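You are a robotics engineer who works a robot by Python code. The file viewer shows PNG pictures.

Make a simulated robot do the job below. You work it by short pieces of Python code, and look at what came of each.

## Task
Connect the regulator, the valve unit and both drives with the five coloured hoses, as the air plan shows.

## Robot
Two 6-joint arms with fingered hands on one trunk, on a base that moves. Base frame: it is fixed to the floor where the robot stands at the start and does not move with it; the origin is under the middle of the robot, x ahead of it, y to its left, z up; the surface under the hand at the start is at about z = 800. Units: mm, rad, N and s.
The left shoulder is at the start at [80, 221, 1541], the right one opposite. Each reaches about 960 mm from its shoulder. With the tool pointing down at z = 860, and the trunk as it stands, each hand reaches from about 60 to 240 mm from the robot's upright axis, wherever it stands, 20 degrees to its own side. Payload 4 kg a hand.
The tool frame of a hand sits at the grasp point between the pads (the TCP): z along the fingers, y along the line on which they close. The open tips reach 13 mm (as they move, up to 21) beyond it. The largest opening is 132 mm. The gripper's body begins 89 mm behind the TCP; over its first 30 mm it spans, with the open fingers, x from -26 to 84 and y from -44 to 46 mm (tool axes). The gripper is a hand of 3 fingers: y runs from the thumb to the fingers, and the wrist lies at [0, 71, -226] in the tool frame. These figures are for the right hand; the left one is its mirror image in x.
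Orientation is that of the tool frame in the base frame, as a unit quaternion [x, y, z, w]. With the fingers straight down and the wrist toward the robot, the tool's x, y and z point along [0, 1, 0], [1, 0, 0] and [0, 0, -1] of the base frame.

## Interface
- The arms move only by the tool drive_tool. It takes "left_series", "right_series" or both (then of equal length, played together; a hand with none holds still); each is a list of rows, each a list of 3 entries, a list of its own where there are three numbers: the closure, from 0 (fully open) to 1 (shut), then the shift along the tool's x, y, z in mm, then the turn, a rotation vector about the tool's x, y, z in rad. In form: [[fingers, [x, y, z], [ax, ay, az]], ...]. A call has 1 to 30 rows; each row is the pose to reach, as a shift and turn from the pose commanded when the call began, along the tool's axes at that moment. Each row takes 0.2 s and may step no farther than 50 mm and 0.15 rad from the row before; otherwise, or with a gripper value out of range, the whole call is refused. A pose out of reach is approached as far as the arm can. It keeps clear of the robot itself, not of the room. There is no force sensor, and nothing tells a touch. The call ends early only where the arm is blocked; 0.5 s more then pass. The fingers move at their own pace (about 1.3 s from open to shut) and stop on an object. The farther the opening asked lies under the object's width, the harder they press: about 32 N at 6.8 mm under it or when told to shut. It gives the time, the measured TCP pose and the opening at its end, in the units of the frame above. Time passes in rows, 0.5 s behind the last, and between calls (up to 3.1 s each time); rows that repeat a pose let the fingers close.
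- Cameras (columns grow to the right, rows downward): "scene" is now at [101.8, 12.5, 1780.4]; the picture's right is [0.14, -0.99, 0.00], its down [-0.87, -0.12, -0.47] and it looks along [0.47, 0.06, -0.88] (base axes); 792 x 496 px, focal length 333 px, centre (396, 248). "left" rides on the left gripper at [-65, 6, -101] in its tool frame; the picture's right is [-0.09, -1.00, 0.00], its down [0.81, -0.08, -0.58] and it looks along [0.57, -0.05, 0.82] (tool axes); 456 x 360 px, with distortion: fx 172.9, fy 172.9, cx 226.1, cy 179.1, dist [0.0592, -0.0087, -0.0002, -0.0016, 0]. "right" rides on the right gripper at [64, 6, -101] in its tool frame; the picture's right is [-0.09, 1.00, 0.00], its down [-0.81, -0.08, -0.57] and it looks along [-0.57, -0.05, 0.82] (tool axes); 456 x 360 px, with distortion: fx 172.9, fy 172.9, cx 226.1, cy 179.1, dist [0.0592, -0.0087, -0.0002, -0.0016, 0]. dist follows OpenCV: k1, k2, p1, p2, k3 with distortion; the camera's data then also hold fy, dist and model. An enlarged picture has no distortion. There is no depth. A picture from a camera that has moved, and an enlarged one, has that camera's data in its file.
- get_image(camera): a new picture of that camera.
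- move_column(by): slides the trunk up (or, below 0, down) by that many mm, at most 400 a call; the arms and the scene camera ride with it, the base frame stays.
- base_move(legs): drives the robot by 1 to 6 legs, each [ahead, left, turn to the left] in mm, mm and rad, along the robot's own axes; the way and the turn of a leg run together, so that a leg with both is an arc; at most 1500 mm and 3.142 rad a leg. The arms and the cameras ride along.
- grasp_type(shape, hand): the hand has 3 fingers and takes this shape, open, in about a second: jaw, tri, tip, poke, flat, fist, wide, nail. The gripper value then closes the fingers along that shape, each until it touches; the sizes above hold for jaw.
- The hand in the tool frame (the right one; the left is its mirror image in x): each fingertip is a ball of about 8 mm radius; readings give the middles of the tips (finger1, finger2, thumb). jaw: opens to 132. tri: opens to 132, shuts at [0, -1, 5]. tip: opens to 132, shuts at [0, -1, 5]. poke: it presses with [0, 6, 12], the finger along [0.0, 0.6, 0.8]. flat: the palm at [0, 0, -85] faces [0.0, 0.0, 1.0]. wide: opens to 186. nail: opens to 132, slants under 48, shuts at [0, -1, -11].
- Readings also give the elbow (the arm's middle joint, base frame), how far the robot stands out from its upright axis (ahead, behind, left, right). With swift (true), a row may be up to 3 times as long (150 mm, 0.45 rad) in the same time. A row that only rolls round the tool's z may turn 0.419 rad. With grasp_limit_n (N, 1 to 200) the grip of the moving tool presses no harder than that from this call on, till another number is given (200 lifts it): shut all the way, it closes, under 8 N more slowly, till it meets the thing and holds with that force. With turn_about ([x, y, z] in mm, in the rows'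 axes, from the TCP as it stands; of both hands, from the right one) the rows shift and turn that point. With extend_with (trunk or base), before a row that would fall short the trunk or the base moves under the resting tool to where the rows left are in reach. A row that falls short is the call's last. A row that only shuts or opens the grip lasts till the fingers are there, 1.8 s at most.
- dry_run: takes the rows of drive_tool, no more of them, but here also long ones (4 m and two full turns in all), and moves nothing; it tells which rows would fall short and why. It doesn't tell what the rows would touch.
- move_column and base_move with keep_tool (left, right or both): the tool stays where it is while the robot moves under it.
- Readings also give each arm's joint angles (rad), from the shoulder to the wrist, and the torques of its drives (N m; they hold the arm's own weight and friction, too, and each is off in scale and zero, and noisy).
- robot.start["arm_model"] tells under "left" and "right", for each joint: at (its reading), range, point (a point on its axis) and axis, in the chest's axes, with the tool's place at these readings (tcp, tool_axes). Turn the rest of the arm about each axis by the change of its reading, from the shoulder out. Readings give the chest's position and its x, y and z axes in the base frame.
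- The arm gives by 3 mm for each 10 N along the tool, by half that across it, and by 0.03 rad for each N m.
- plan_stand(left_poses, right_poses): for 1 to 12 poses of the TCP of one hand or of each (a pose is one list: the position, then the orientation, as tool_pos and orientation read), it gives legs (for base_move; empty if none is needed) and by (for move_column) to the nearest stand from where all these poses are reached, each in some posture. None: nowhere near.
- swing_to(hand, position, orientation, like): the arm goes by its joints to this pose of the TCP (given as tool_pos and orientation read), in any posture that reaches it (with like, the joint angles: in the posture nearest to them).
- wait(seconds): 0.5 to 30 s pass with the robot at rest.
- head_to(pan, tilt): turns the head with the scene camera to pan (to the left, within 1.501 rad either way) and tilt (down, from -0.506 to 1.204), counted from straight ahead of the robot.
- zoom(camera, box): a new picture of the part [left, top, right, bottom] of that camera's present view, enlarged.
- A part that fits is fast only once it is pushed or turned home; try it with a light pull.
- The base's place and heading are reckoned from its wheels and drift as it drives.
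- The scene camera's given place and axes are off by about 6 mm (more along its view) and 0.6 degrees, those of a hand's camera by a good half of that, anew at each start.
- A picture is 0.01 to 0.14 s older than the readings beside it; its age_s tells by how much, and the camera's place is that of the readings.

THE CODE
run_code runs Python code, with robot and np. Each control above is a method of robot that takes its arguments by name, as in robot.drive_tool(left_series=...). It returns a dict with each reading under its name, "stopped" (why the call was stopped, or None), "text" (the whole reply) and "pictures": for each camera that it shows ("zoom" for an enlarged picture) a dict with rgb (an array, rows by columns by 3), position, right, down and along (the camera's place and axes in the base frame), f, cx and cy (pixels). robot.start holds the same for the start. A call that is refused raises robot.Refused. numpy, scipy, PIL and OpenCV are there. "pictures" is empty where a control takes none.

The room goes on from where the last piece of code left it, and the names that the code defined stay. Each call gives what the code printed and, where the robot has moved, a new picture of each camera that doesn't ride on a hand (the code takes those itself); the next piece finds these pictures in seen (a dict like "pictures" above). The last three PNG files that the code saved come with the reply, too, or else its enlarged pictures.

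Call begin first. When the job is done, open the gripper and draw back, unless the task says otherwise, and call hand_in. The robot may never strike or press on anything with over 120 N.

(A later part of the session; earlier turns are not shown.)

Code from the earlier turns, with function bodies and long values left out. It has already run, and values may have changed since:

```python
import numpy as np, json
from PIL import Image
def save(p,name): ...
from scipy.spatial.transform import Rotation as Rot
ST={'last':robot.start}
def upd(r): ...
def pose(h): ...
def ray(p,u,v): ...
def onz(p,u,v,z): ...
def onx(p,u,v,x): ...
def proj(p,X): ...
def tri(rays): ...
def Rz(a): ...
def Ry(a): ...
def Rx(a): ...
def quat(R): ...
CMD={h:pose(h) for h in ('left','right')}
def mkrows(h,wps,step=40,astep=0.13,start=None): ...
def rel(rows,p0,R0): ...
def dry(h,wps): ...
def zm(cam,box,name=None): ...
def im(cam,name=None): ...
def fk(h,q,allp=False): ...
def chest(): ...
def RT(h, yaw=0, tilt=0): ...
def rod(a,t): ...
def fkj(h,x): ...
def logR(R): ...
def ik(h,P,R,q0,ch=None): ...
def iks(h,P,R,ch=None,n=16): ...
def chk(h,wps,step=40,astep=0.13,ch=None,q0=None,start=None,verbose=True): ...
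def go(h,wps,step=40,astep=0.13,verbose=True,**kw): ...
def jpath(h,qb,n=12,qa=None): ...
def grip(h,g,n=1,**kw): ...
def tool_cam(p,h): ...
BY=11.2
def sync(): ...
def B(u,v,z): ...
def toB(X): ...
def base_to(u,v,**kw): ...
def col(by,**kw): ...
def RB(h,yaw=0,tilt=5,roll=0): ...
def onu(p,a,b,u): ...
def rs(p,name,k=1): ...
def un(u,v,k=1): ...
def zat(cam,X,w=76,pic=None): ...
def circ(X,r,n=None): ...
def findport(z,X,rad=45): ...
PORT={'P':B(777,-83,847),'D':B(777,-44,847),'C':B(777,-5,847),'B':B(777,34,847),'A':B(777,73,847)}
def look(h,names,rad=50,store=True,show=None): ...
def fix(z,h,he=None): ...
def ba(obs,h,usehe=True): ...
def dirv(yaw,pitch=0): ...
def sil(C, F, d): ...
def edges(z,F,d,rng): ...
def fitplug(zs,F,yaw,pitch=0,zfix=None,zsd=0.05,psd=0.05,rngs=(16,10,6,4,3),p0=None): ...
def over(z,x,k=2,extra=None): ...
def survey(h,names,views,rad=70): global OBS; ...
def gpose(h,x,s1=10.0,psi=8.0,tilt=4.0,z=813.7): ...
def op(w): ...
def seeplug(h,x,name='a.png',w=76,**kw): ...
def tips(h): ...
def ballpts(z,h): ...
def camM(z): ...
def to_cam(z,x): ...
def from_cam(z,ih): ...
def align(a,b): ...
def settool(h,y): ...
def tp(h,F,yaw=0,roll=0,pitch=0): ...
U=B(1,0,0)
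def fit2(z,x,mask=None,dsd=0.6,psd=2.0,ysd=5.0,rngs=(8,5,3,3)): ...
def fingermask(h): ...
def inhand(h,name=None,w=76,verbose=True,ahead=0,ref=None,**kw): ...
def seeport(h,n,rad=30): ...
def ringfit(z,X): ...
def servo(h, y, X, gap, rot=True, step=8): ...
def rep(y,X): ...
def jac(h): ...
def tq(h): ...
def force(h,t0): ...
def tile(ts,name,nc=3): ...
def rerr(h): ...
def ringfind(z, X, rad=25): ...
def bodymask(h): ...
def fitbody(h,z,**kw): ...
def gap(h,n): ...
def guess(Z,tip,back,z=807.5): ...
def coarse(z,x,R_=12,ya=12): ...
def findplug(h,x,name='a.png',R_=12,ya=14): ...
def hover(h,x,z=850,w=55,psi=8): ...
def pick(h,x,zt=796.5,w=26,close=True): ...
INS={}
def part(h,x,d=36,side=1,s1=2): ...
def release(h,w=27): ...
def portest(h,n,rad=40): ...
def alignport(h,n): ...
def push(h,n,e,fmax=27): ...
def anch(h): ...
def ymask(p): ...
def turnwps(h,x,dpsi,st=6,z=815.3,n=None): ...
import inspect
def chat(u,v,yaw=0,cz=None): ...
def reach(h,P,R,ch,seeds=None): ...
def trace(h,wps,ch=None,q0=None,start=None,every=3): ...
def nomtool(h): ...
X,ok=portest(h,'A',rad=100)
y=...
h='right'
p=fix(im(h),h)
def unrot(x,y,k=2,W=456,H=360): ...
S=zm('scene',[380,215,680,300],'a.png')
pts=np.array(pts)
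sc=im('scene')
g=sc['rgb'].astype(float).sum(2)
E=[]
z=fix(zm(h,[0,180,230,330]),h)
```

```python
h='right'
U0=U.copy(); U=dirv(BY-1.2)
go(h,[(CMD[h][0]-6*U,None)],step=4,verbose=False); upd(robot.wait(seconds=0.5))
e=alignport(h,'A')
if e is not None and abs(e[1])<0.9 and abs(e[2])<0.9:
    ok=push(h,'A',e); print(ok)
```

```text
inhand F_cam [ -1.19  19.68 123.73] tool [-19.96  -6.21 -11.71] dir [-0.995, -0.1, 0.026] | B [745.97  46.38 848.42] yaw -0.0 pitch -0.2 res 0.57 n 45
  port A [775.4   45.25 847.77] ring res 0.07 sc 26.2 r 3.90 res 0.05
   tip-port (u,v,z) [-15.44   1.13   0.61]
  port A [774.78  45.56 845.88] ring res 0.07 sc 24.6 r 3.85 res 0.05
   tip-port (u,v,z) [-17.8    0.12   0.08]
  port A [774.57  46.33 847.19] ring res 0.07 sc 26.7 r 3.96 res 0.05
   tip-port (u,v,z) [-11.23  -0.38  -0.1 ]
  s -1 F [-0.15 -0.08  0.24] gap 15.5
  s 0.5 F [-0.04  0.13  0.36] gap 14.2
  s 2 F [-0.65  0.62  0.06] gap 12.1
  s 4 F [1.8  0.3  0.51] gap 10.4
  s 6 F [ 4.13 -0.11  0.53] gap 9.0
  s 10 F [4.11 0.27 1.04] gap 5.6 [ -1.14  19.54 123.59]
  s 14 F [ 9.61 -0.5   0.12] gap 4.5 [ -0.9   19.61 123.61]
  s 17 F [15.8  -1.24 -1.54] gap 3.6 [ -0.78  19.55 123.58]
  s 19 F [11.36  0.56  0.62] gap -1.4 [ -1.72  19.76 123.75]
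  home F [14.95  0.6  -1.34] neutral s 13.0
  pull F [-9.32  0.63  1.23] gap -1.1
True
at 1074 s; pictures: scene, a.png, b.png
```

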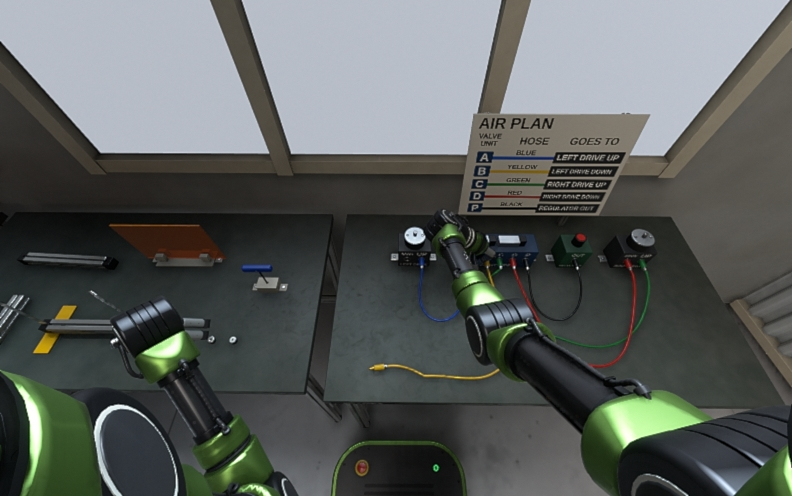

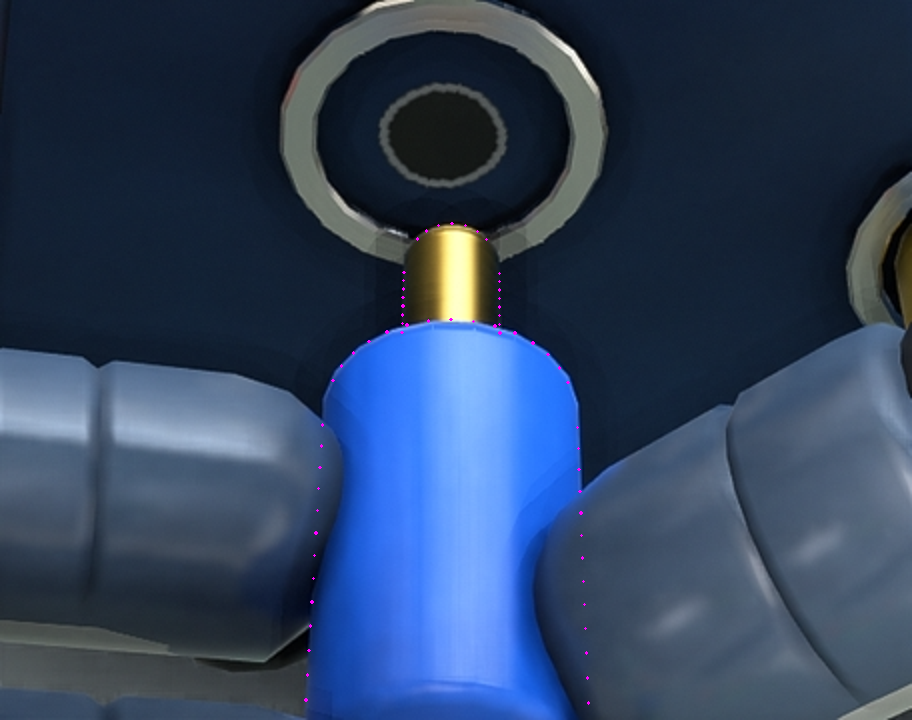

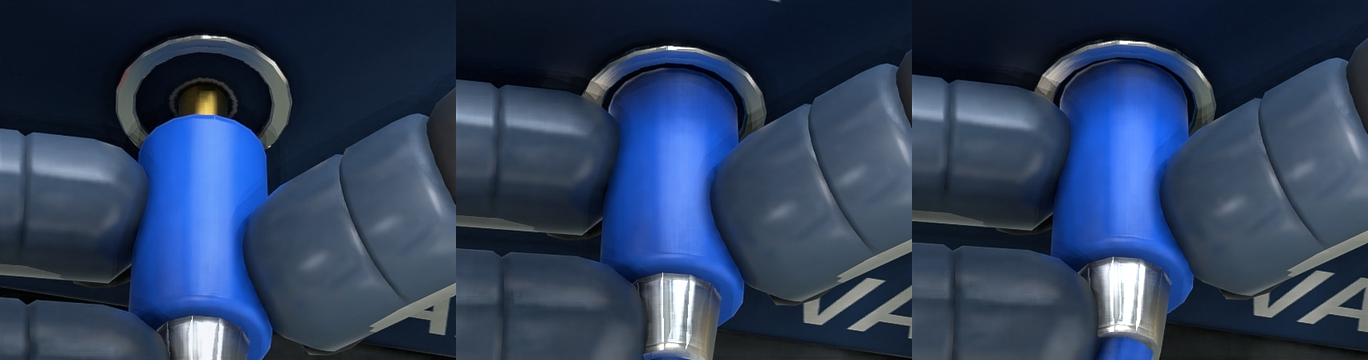

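```python
h='right'
release(h)
rs(im(h),'a.png',2)
wp=[(B(660,50,940),RB(h,0,5)),(B(560,-60,980),RB(h,0,20)),(B(500,-150,1000),RB(h,0,20))]
if chk(h,wp): go(h,wp,verbose=False)
col(20)
Z=zm('scene',[320,230,560,410],'b.png')
```

```text
chk right maxerr 0.0 margin 0.16 dq 0.16 [ 0.52 -0.2   0.    2.32 -0.44 -1.48 -2.08]
col None [54.1, 301.4, 1460.6] 1081.2
at 1081 s; pictures: scene, a.png, b.png
```

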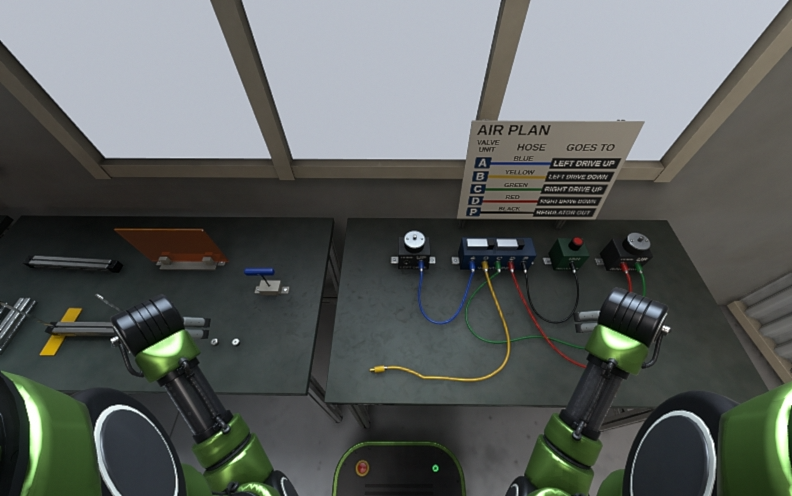

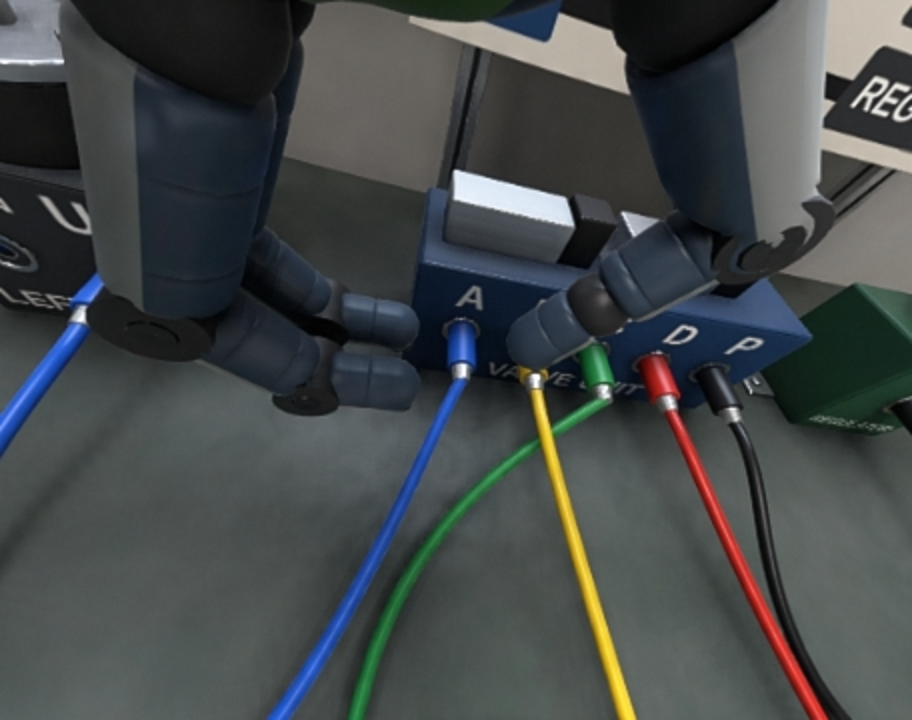

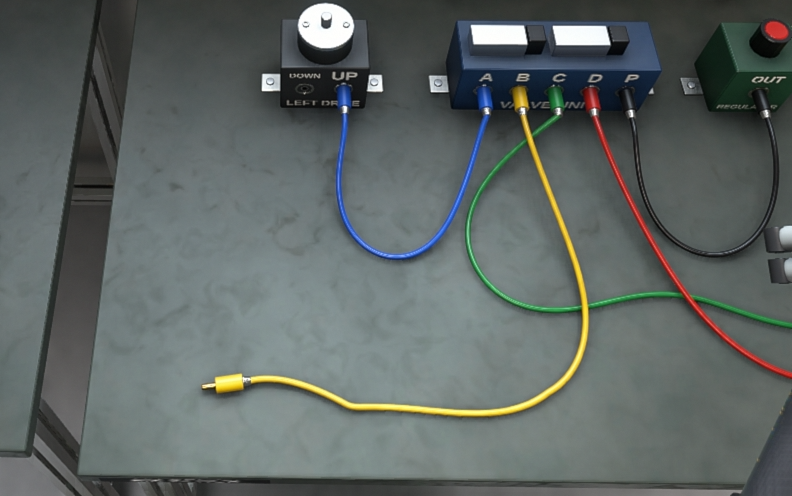

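```python
h='right'
xy=guess(Z,(202,387),(252,379))
P1,R1=gpose(h,xy,tilt=0,z=850)
wp=[(B(540,0,970),RB(h,35,15),op(55)),(B(520,180,920),RB(h,80,10)),(P1,R1)]
P0,R0=gpose(h,xy,tilt=0,z=797)
if chk(h,wp+[(P0,R0)]):
    go(h,wp)
    if ST['ok']:
        upd(robot.wait(seconds=0.5)); xy,z=findplug(h,xy); rs(im(h),'b.png',2)
```

```text
guess [467.71 343.69 807.5 ] yaw 98.2 len 48.3
chk right maxerr 0.0 margin 0.26 dq 0.11 [-0.85 -0.13  0.    1.63 -0.44 -0.93 -2.42]
right t 1085.2 pos [397.2 410.4 850.8] err [-2.22  0.83  0.8 ] rerr [0.12 0.2  0.31] open 55.2 q [-0.862, -0.161, 0.0, 1.824, -0.396, -1.08, -2.494]
plug [466.36 346.19 807.51] yaw 97.1 pitch -0.0 res 0.51 shift [-0.34  0.37  0.01]
  total shift [-1.35  2.5   0.01] -1.1
at 1086 s; pictures: scene, a.png, b.png
```

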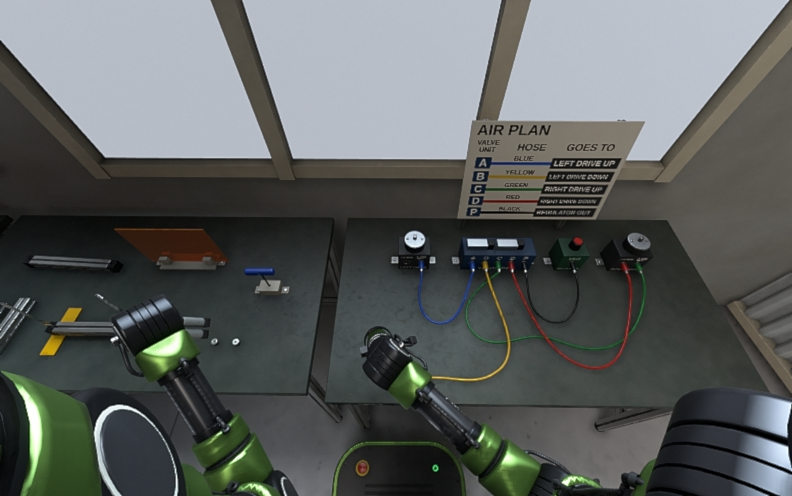

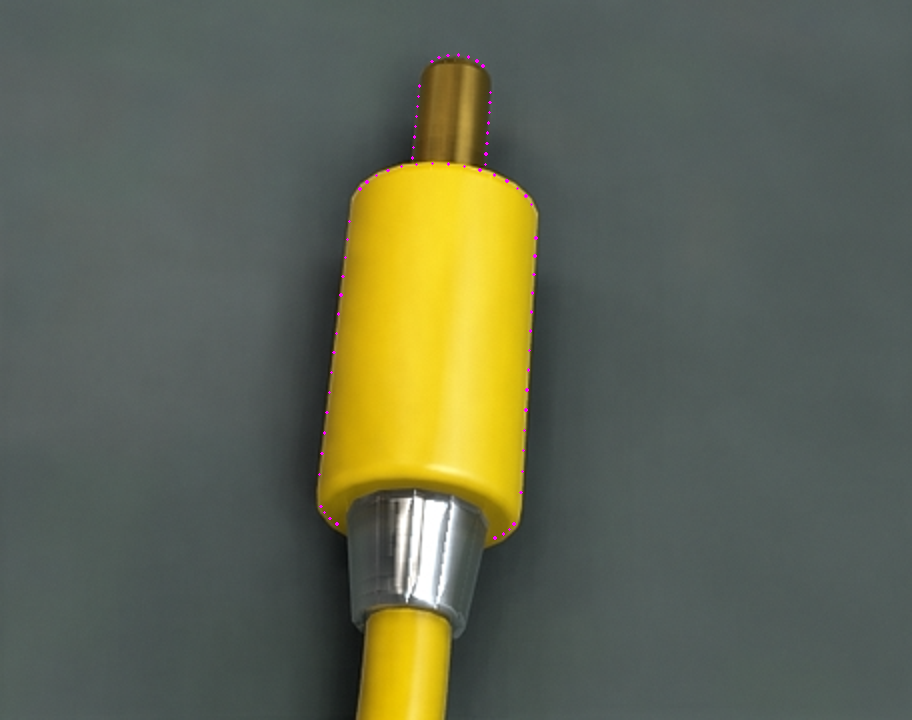

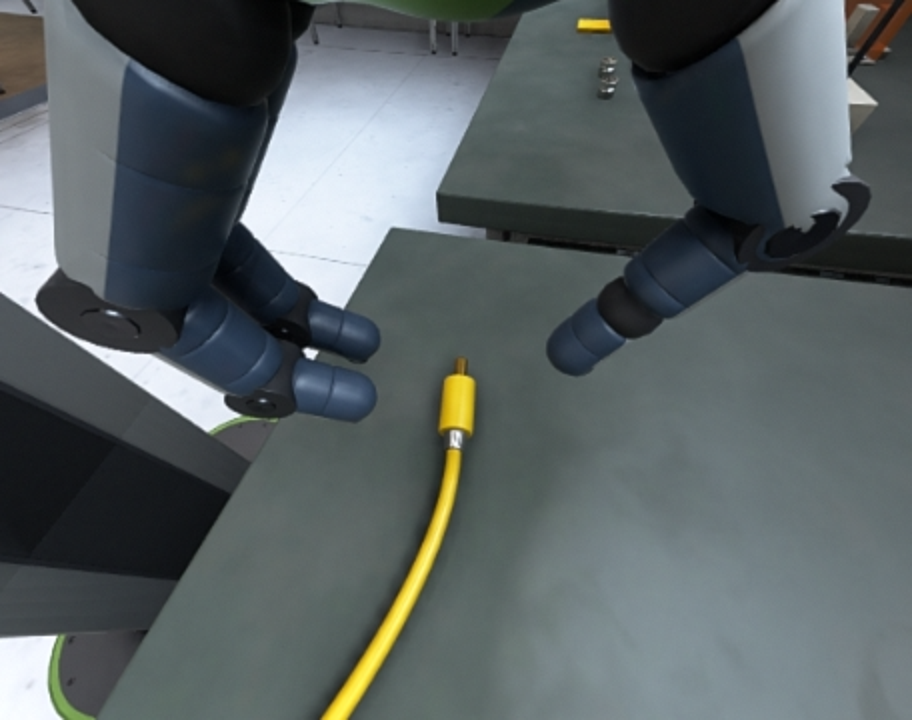

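```python
pick('right',xy)
y,z=inhand('right','b.png',dsd=1.5,psd=8)
```

```text
dz 22 offset [ 0.18 -1.12 24.18] yaw diff -1.9 res 0.59
 dz 8 offset [-1.04 -0.87 11.22] yaw diff -1.2 res 0.39
 touch [-0.8   1.72 -2.97] 798.8
inhand F_cam [ -2.06  19.02 124.49] tool [-19.08  -6.07  -9.1 ] dir [-0.992, -0.127, 0.013] | B [467.65 348.16 839.75] yaw 98.1 pitch -0.6 res 0.46 n 45
inhand F_cam [ -1.46  19.35 123.64] tool [-18.97  -5.46  -9.96] dir [-0.993, -0.114, 0.011] | B [467.08 347.79 840.71] yaw 98.9 pitch -0.4 res 0.63 n 47
 opening 10.2 [[12.3, 12.1, -11.5], [-12.1, 12.1, -11.4], [-0.2, -13.2, -14.5]]
inhand F_cam [ -1.43  18.98 122.02] tool [-17.74  -5.35 -11.08] dir [-0.994, -0.11, 0.017] | B [467.3  346.58 841.83] yaw 99.1 pitch -0.8 res 0.50 n 46
at 1098 s; pictures: scene, a.png, b.png
```

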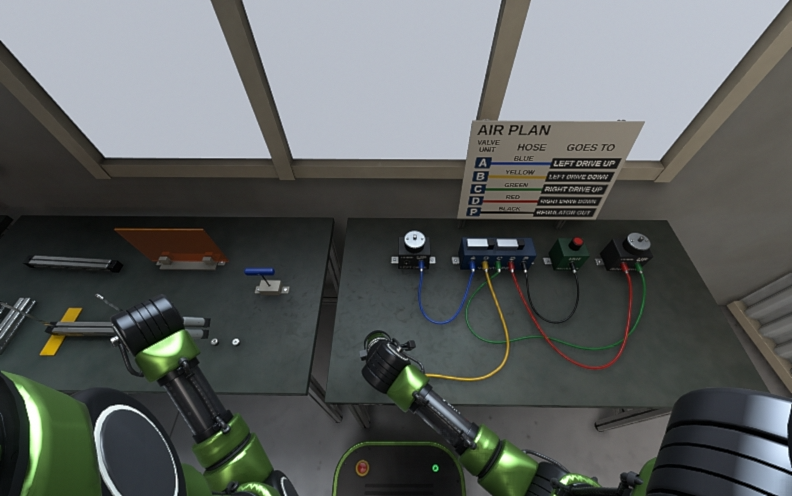

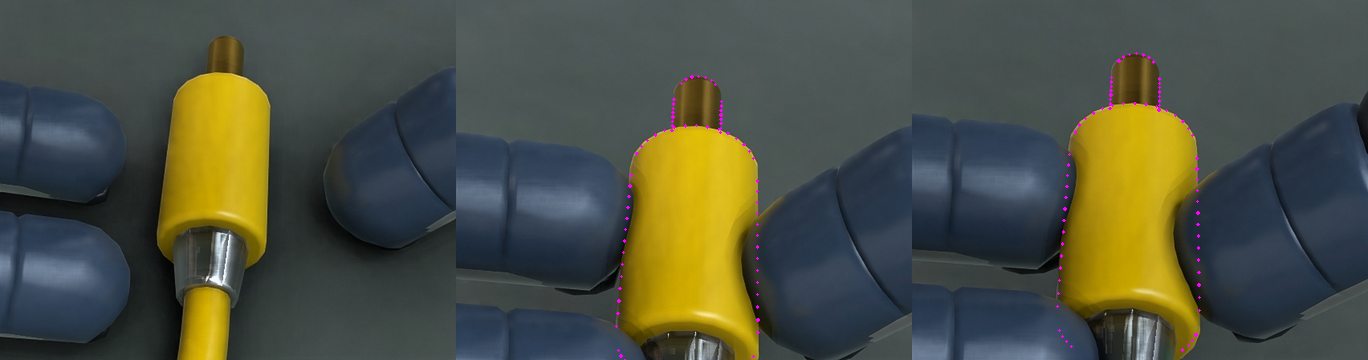

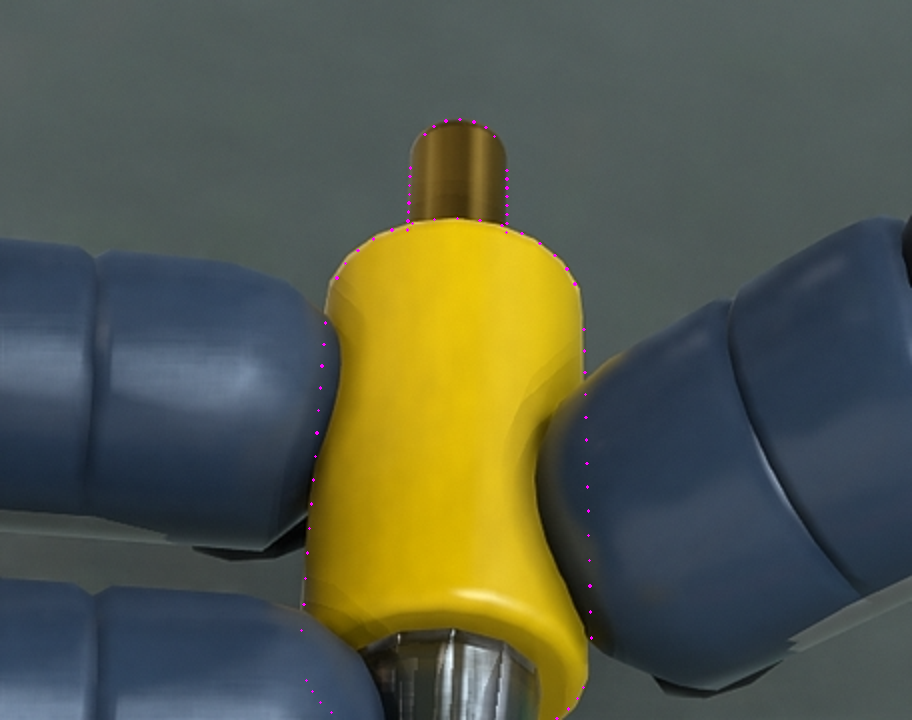

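```python
h='right'
Pk,Rk=tp(h,B(560,335,856),55,0)
wp=[tp(h,B(500,350,852),85,0),(Pk,Rk)]
q=np.array(ST['last'][h+'_joint angles'])
for bv in range(285,500,40):
    q,e,m=ik(h,Pk,Rk,q,chat(112,bv)); print(bv,'%.1f %.2f'%(e,m),q)
if chk(h,wp):
    go(h,wp,step=15,astep=0.08)
Z=zm('scene',[230,370,480,496],'a.png')
print(ST['last']['stands out'])
```

```text
285 0.0 0.59 [-0.78  0.1   0.    1.53 -0.67 -1.42 -1.83]
325 0.0 0.63 [-0.71  0.02  0.    1.62 -0.65 -1.38 -1.9 ]
365 0.0 0.67 [-0.63 -0.04  0.    1.69 -0.63 -1.34 -1.97]
405 0.0 0.72 [-0.53 -0.1   0.    1.75 -0.6  -1.28 -2.05]
445 0.0 0.77 [-0.42 -0.15  0.    1.79 -0.57 -1.22 -2.14]
485 0.0 0.74 [-0.31 -0.19  0.    1.83 -0.52 -1.16 -2.25]
chk right maxerr 0.0 margin 0.59 dq 0.11 [-0.79  0.09  0.    1.53 -0.67 -1.42 -1.83]
right t 1100.0 pos [470.8 420.8 846.7] err [-2.67 -0.2   0.88] rerr [0.06 0.29 0.41] open 10.2 q [-0.792, 0.075, 0.0, 1.562, -0.663, -1.421, -1.84]
[502.0, 290.0, 539.0, 321.0]
at 1100 s; pictures: scene, a.png
```

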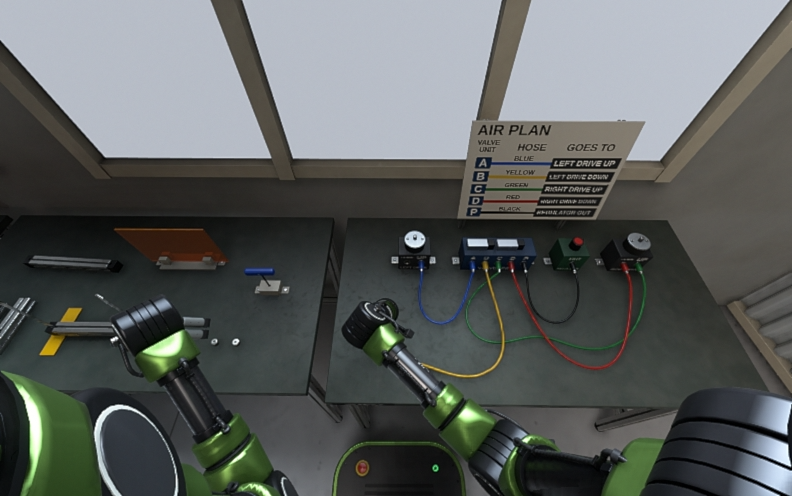

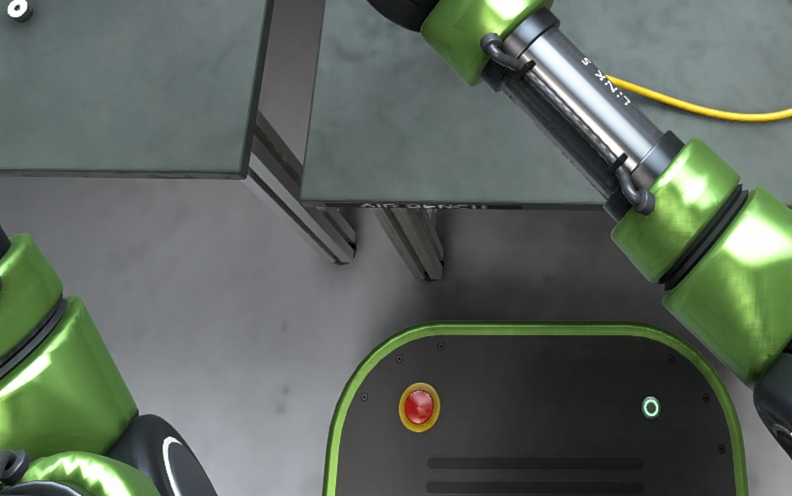

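```python
print(toB(onz(Z,432,281,0)),toB(onz(Z,345,264,0)),[toB(onz(Z,540,322,z)) for z in (150,250,350)],[toB(onz(Z,323,470,z))-toB(onz(Z,746,470,z)) for z in (150,250,350)])
print(toB(onz(Z,100,172,800)),toB(onz(Z,330,201,800)))
```

```text
[430.28 415.35   0.  ] [453.58 542.12   0.  ] [array([363.44, 263.39, 150.  ]), array([354.19, 264.76, 250.  ]), array([344.94, 266.13, 350.  ])] [array([  6.06, 507.22,   0.  ]), array([  5.67, 474.66,   0.  ]), array([  5.29, 442.11,   0.  ])]
[412.48 624.72 800.  ] [388.73 437.39 800.  ]
at 1100 s; pictures: none, as the robot has not moved
```

```python
h='right'
base_to(104,478,keep_tool='right')
col(-25,keep_tool='right')
print(toB(pose(h)[0]))
wp=[tp(h,B(620,300,856),30,0),tp(h,B(670,270,854),10,-8),tp(h,B(705,255,850),-1,-12)]
if chk(h,wp+[tp(h,B(788,250,846),-1,-12)]):
    go(h,wp,step=15,astep=0.08)
    upd(robot.wait(seconds=0.5))
    y,z=inhand(h,dsd=0.3,psd=8,ref=anch(h))
rs(im(h),'a.png',2)
S=zm('scene',[380,215,700,330],'b.png')
```

```text
base None [9.4, 488.4, 0.179] [104.09 477.27   0.  ] 1107.8 head pan, tilt: [0.0, 0.951]
col None [9.6, 488.1, 1434.8] 1108.9
[542.93 316.06 849.5 ]
chk right maxerr 0.0 margin 0.35 dq 0.29 [-0.21  0.74  0.    0.51 -0.91 -1.46 -1.27]
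right t 1112.3 pos [623.9 387.2 836.5] err [ 1.09  2.49 -2.87] rerr [-0.18  0.43  0.01] open 9.8 q [-0.253, 0.374, 0.0, 1.143, -0.897, -1.658, -1.454]
inhand F_cam [ -1.1   18.93 123.38] tool [-18.1   -4.93 -10.25] dir [-0.995, -0.101, 0.004] | B [705.56 257.65 847.25] yaw -0.1 pitch 0.0 res 0.44 n 46
at 1114 s; pictures: scene, a.png, b.png
```

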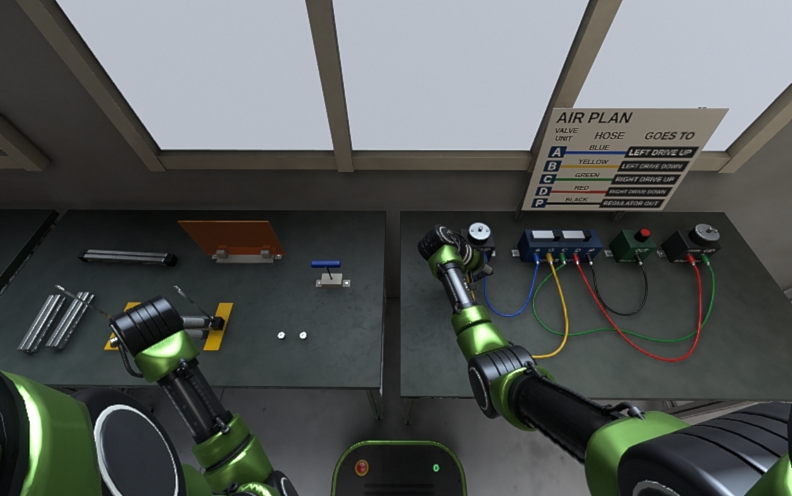

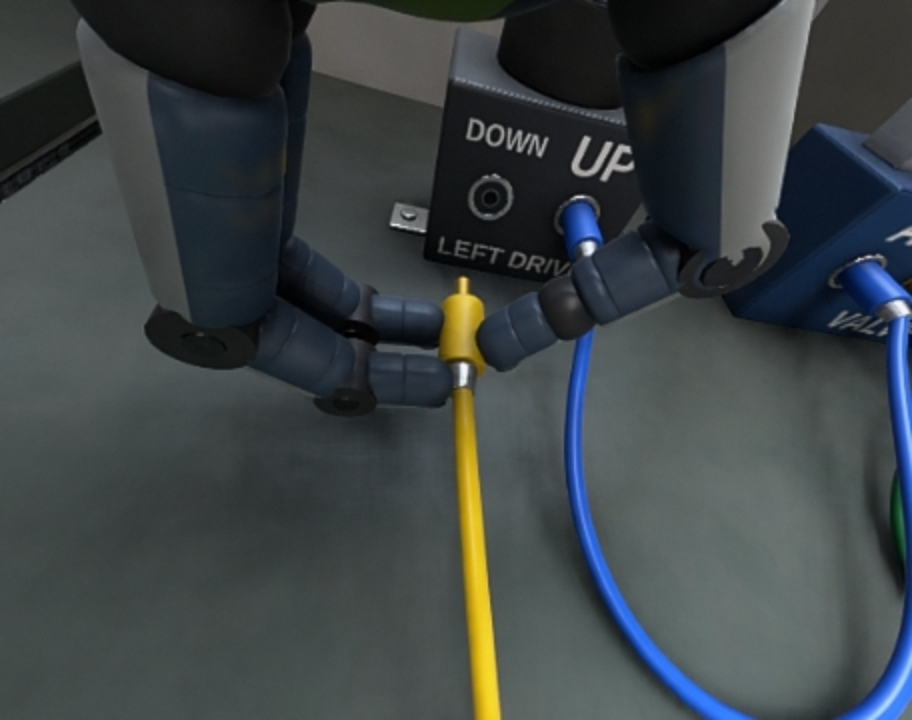

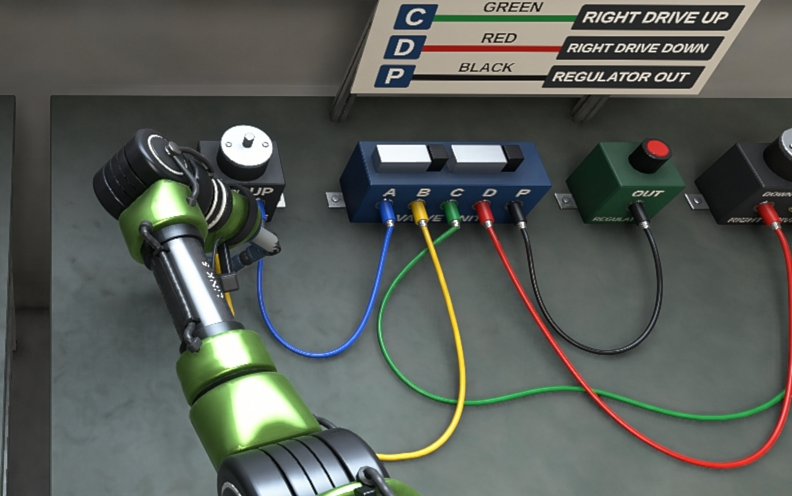

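```python
h='right'; settool(h,y)
pts=np.array([toB(onz(S,*pt,800)) for pt in [(350,222),(547,222),(590,222),(660,222),(724,223)]]); print(pts,'yaw',-np.degrees(np.polyfit(pts[:,1],pts[:,0],1)[0]))
p=fix(im(h),h)
print([toB(onz(p,*unrot(*pt),888)) for pt in [(452,80),(615,122)]],[toB(onz(p,*unrot(*pt),800)) for pt in [(426,260),(560,283)]])
PORT['LD']=B(781,247,846)
go(h,[tp(h,B(728,250,848),-1,-12)],step=10,verbose=False); upd(robot.wait(seconds=0.5))
X,ok=portest(h,'LD',rad=100); print(ok)
if ok:
    PORT['LD']=X; e=alignport(h,'LD')
    y,z=inhand(h,dsd=0.3,psd=8,ref=anch(h))
    rs(im(h),'b.png',2)
```

```text
[[ 778.94   68.    800.  ]
 [ 774.91 -183.75  800.  ]
 [ 774.03 -238.71  800.  ]
 [ 772.6  -328.19  800.  ]
 [ 769.78 -409.25  800.  ]] yaw -1.0425159260292887
[array([777.53, 270.12, 888.  ]), array([774.47, 206.04, 888.  ])] [array([785.78, 269.9 , 800.  ]), array([784.61, 185.64, 800.  ])]
  port LD [781.1  242.9  847.06] ring res 0.07 sc 23.7 r 3.92 res 0.04
True
inhand F_cam [ -1.01  18.73 123.23] tool [-18.3   -5.44 -10.05] dir [-0.995, -0.101, 0.004] | B [729.16 249.61 845.91] yaw -1.0 pitch -0.1 res 0.57 n 43
  port LD [780.8  242.86 847.21] ring res 0.07 sc 22.7 r 3.92 res 0.05
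   tip-port (u,v,z) [-37.64   6.52  -1.33]
  port LD [780.79 243.48 847.17] ring res 0.07 sc 24.7 r 3.91 res 0.06
   tip-port (u,v,z) [-18.16   0.49  -0.02]
  port LD [778.81 243.39 845.57] ring res 0.07 sc 27.6 r 3.86 res 0.06
   tip-port (u,v,z) [-9.34  0.94  0.23]
  port LD [780.5  244.72 847.1 ] ring res 0.07 sc 25.3 r 3.98 res 0.07
   tip-port (u,v,z) [-10.12   0.     0.34]
inhand F_cam [ -0.99  18.54 122.89] tool [-19.22  -4.35 -10.97] dir [-0.996, -0.093, 0.002] | B [756.26 245.03 847.44] yaw -1.0 pitch 0.4 res 0.55 n 45
at 1128 s; pictures: scene, a.png, b.png
```

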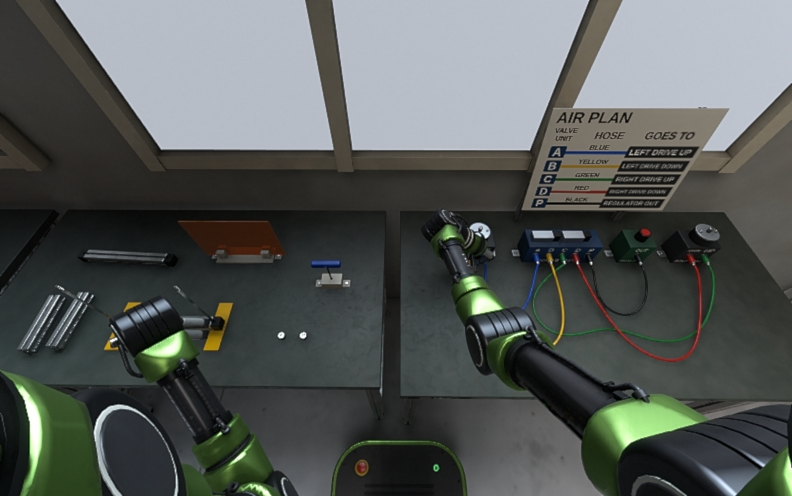

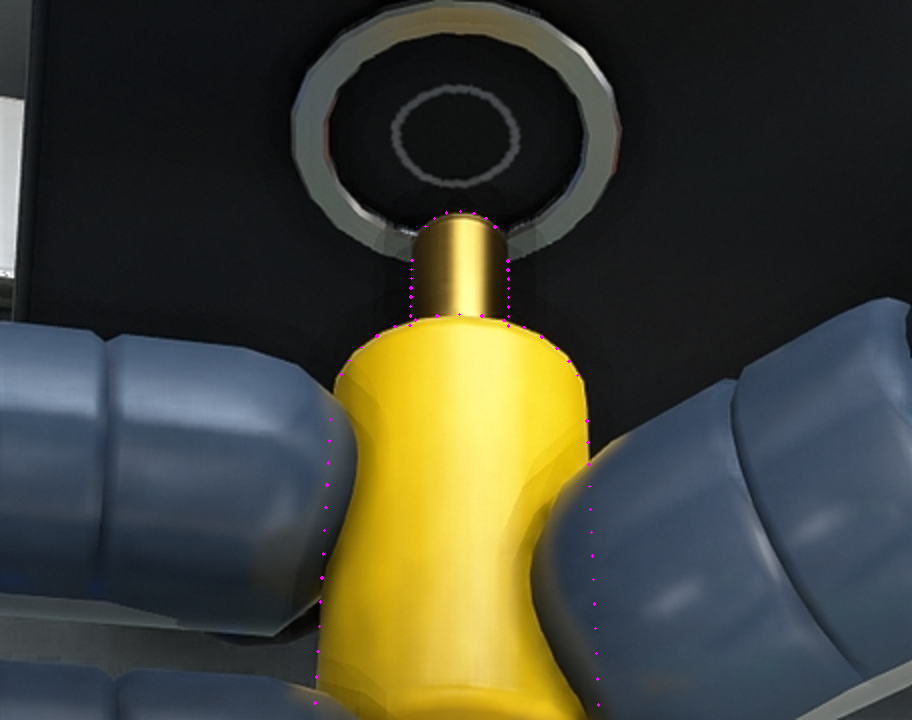

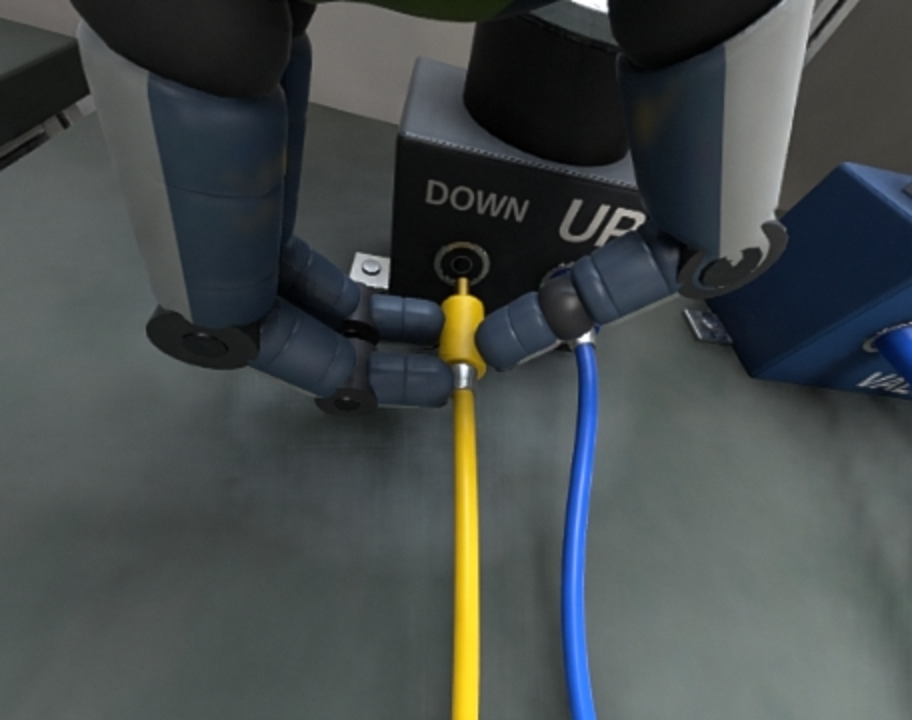

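```python
ok=push('right','LD',e); print(ok)
```

```text
s -1 F [-0.08  0.42 -0.18] gap 14.7
  s 0.5 F [ 0.03  0.31 -0.27] gap 13.5
  s 2 F [ 0.67 -1.08 -0.61] gap 11.6
  s 4 F [2.44 0.19 0.01] gap 10.3
  s 6 F [ 5.31 -0.58 -0.14] gap 9.8
  s 10 F [ 7.82  0.34 -0.55] gap 6.8 [ -1.05  18.2  122.89]
  s 14 F [15.89 -1.51 -2.58] gap 6.8 [ -0.99  18.31 122.84]
  s 17 F [22.44 -1.9  -3.59] gap 6.9 [ -0.54  18.38 122.68]
  s 19 F [27.92 -2.24 -5.19] gap 6.8 [ -0.74  18.49 122.78]
False
at 1144 s; pictures: scene, b.png
```

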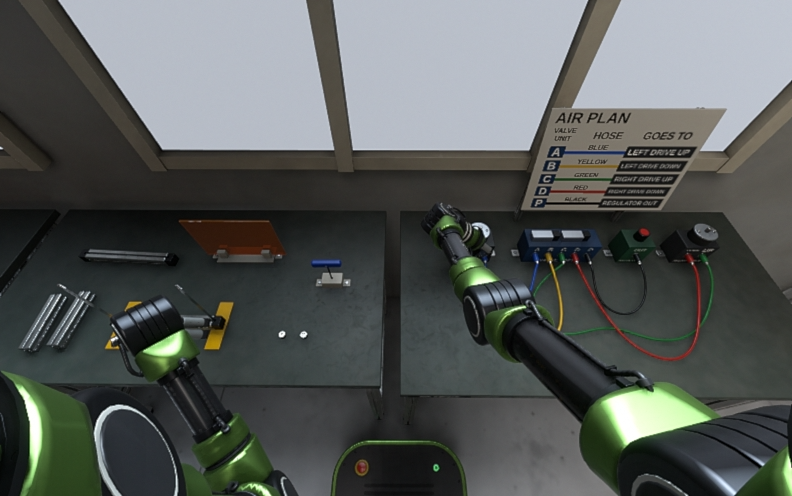

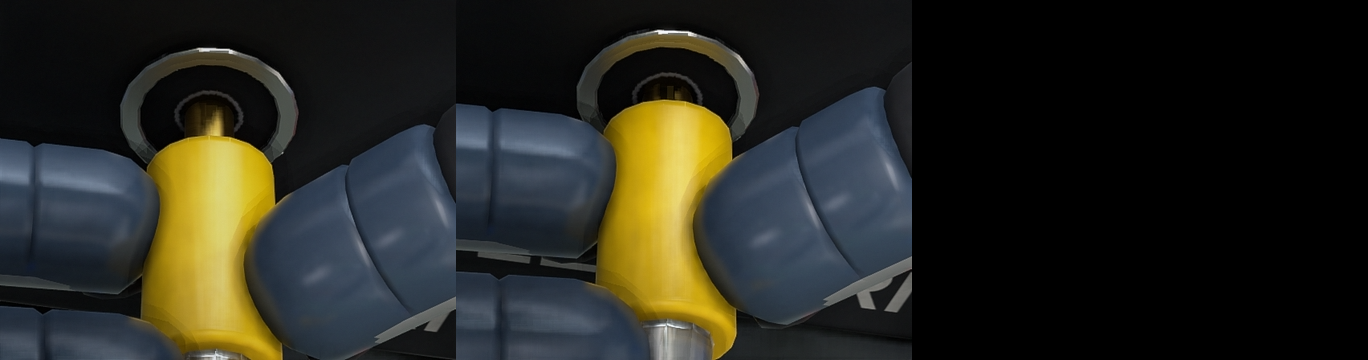

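```python
h='right'
rs(im(h),'a.png',2)
S=zm('scene',[420,195,530,290],'b.png')
print(ST['last'][h+'_fingertips'],ST['last'][h+'_opening'],ST['last'][h+'_joint angles'],ST['last']['chest position'])
P,R=pose(h); print(toB(P),np.degrees(Rot.from_matrix(R@CMD[h][1].T).as_rotvec()),toB(P-CMD[h][0]))
J=jac(h); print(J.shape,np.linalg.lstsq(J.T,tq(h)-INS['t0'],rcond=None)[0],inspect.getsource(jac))
y,z=inhand(h,'c.png',dsd=1,psd=8,ref=anch(h))
go(h,[(INS['P0']+7*U,None)],verbose=False,step=3); upd(robot.wait(seconds=0.5)); print(force(h,INS['t0']),gap(h,'LD')[0])
```

```text
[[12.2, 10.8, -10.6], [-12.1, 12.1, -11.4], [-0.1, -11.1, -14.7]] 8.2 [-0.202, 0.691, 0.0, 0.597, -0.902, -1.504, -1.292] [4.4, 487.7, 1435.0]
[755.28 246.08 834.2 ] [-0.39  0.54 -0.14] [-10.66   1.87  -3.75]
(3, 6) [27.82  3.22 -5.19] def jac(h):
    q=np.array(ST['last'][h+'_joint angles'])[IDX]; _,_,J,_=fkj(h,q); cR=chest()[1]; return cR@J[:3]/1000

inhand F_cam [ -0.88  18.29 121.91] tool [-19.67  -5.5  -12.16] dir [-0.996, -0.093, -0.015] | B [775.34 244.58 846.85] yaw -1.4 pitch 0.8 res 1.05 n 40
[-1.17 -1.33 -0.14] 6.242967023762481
at 1146 s; pictures: scene, a.png, b.png, c.png
```

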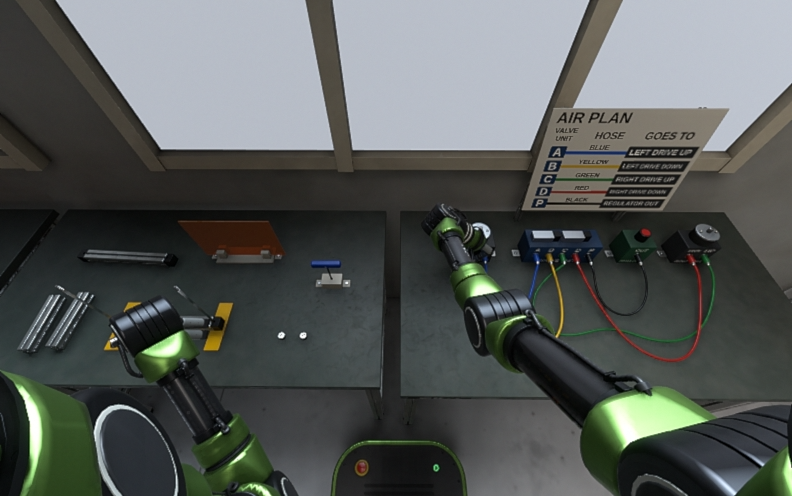

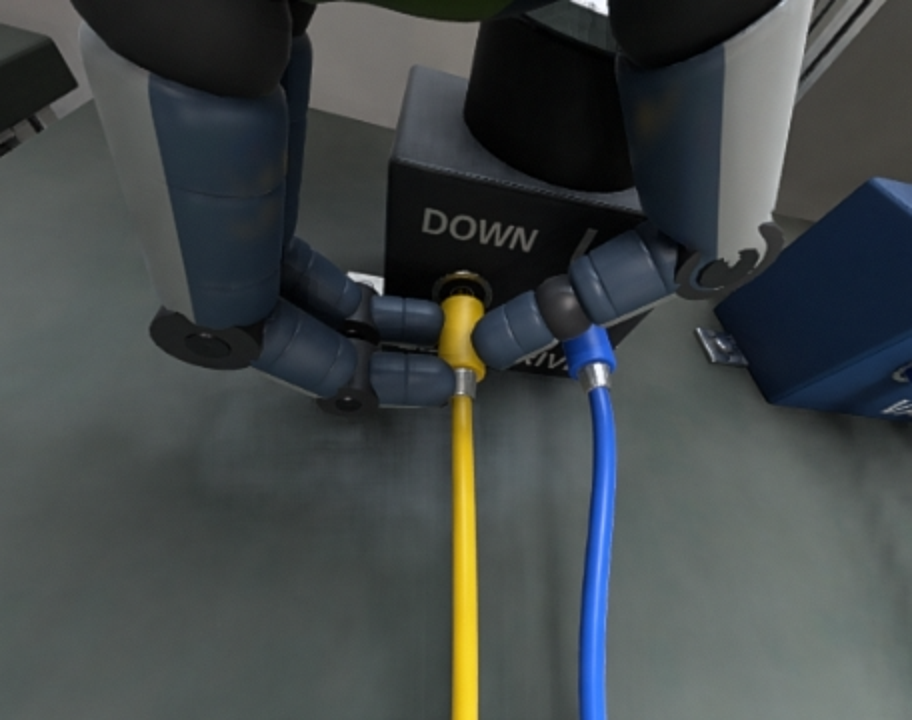

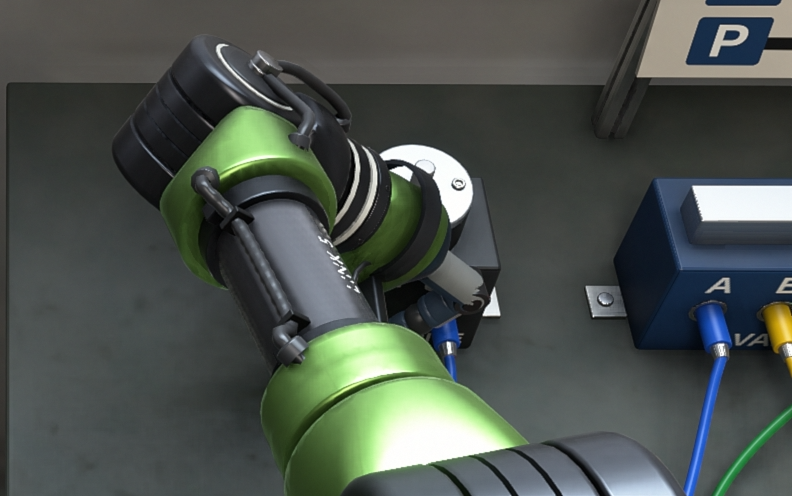

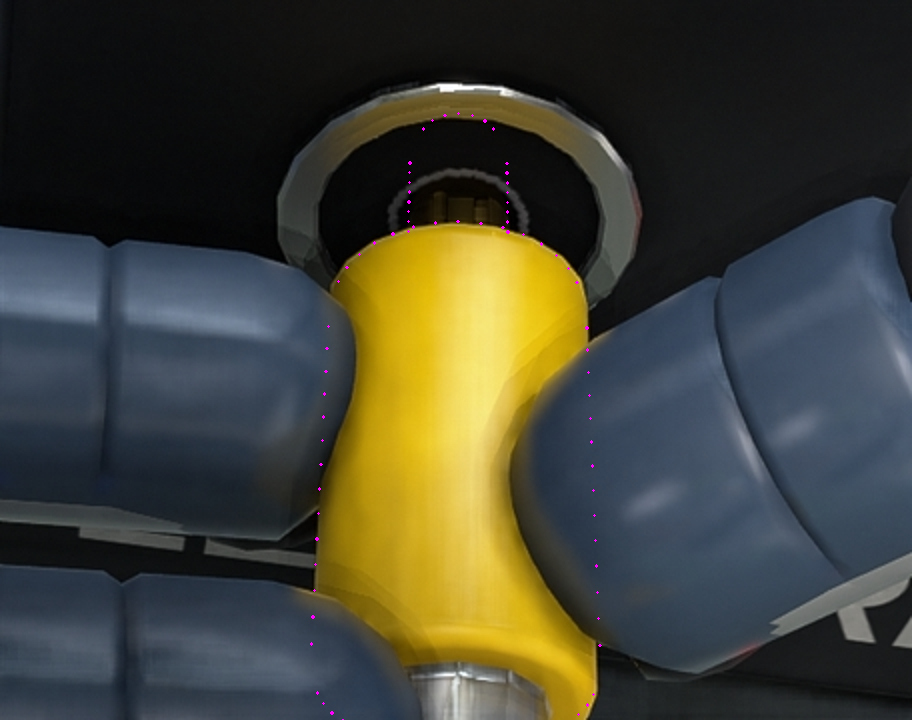

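```python
h='left'
print(toB(pose(h)[0]),ST['last'][h+'_shape'])
wp=[(B(620,760,1000),RB(h,-45,35),0.0),(B(760,520,935),RB(h,-88,50))]
if chk(h,wp):
    go(h,wp)
    p=im(h); rs(p,'a.png',2)
    z=zat(h,B(775,240,890),w=90); rs(z,'b.png',2)
```

```text
[490.86 930.38 994.8 ] nail
chk left maxerr 8.9 margin 0.00 dq 0.16 [ 0.01  0.32  0.    1.33  0.8  -0.89 -3.  ]
at 1146 s; pictures: none, as the robot has not moved
```

```python
h='left'
for ya,ti,ro,(u,v,zz) in [(-75,50,0,(745,520,935)),(-80,45,0,(750,520,925)),(-70,50,0,(730,500,935)),(-80,50,-15,(750,520,935)),(-80,50,15,(750,520,935))]:
    wp=[(B(620,760,1000),RB(h,-45,35),0.0),(B(u,v,zz),RB(h,ya,ti,ro))]
    print(ya,ti,ro); chk(h,wp)
```

```text
-75 50 0
chk left maxerr 0.0 margin 0.26 dq 0.13 [-0.04  0.18  0.    1.53  0.54 -0.76 -2.69]
-80 45 0
chk left maxerr 0.0 margin 0.21 dq 0.13 [-0.05  0.23  0.    1.46  0.54 -0.82 -2.79]
-70 50 0
chk left maxerr 0.0 margin 0.26 dq 0.10 [-0.12  0.11  0.    1.61  0.35 -0.71 -2.46]
-80 50 -15
chk left maxerr 0.0 margin 0.26 dq 0.16 [-0.    0.34  0.    1.34  0.6  -1.02 -2.66]
-80 50 15
chk left maxerr 39.5 margin 0.00 dq 0.16 [-0.03  0.13  0.    1.52  0.82 -0.58 -3.  ]
at 1146 s; pictures: none, as the robot has not moved
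```

```python
h='left'
wp=[(B(620,760,1000),RB(h,-45,35),0.0),(B(765,520,935),RB(h,-82,50,-15))]
if chk(h,wp):
    go(h,wp); upd(robot.wait(seconds=0.5))
    p=im(h); rs(p,'a.png',2)
    z=zat(h,B(775,240,890),w=90); rs(z,'b.png',2); print(toB(z['position']))
```

```text
chk left maxerr 0.0 margin 0.26 dq 0.18 [ 0.    0.4   0.    1.25  0.64 -1.02 -2.72]
left t 1150.2 pos [649.2 659.1 934.9] err [-0.23  0.41 -0.1 ] rerr [-0.11  0.06 -0.  ] open 131.8 q [0.002, 0.387, 0.0, 1.276, 0.63, -1.026, -2.707]
[747.51 637.24 951.9 ]
at 1151 s; pictures: scene, a.png, b.png
```

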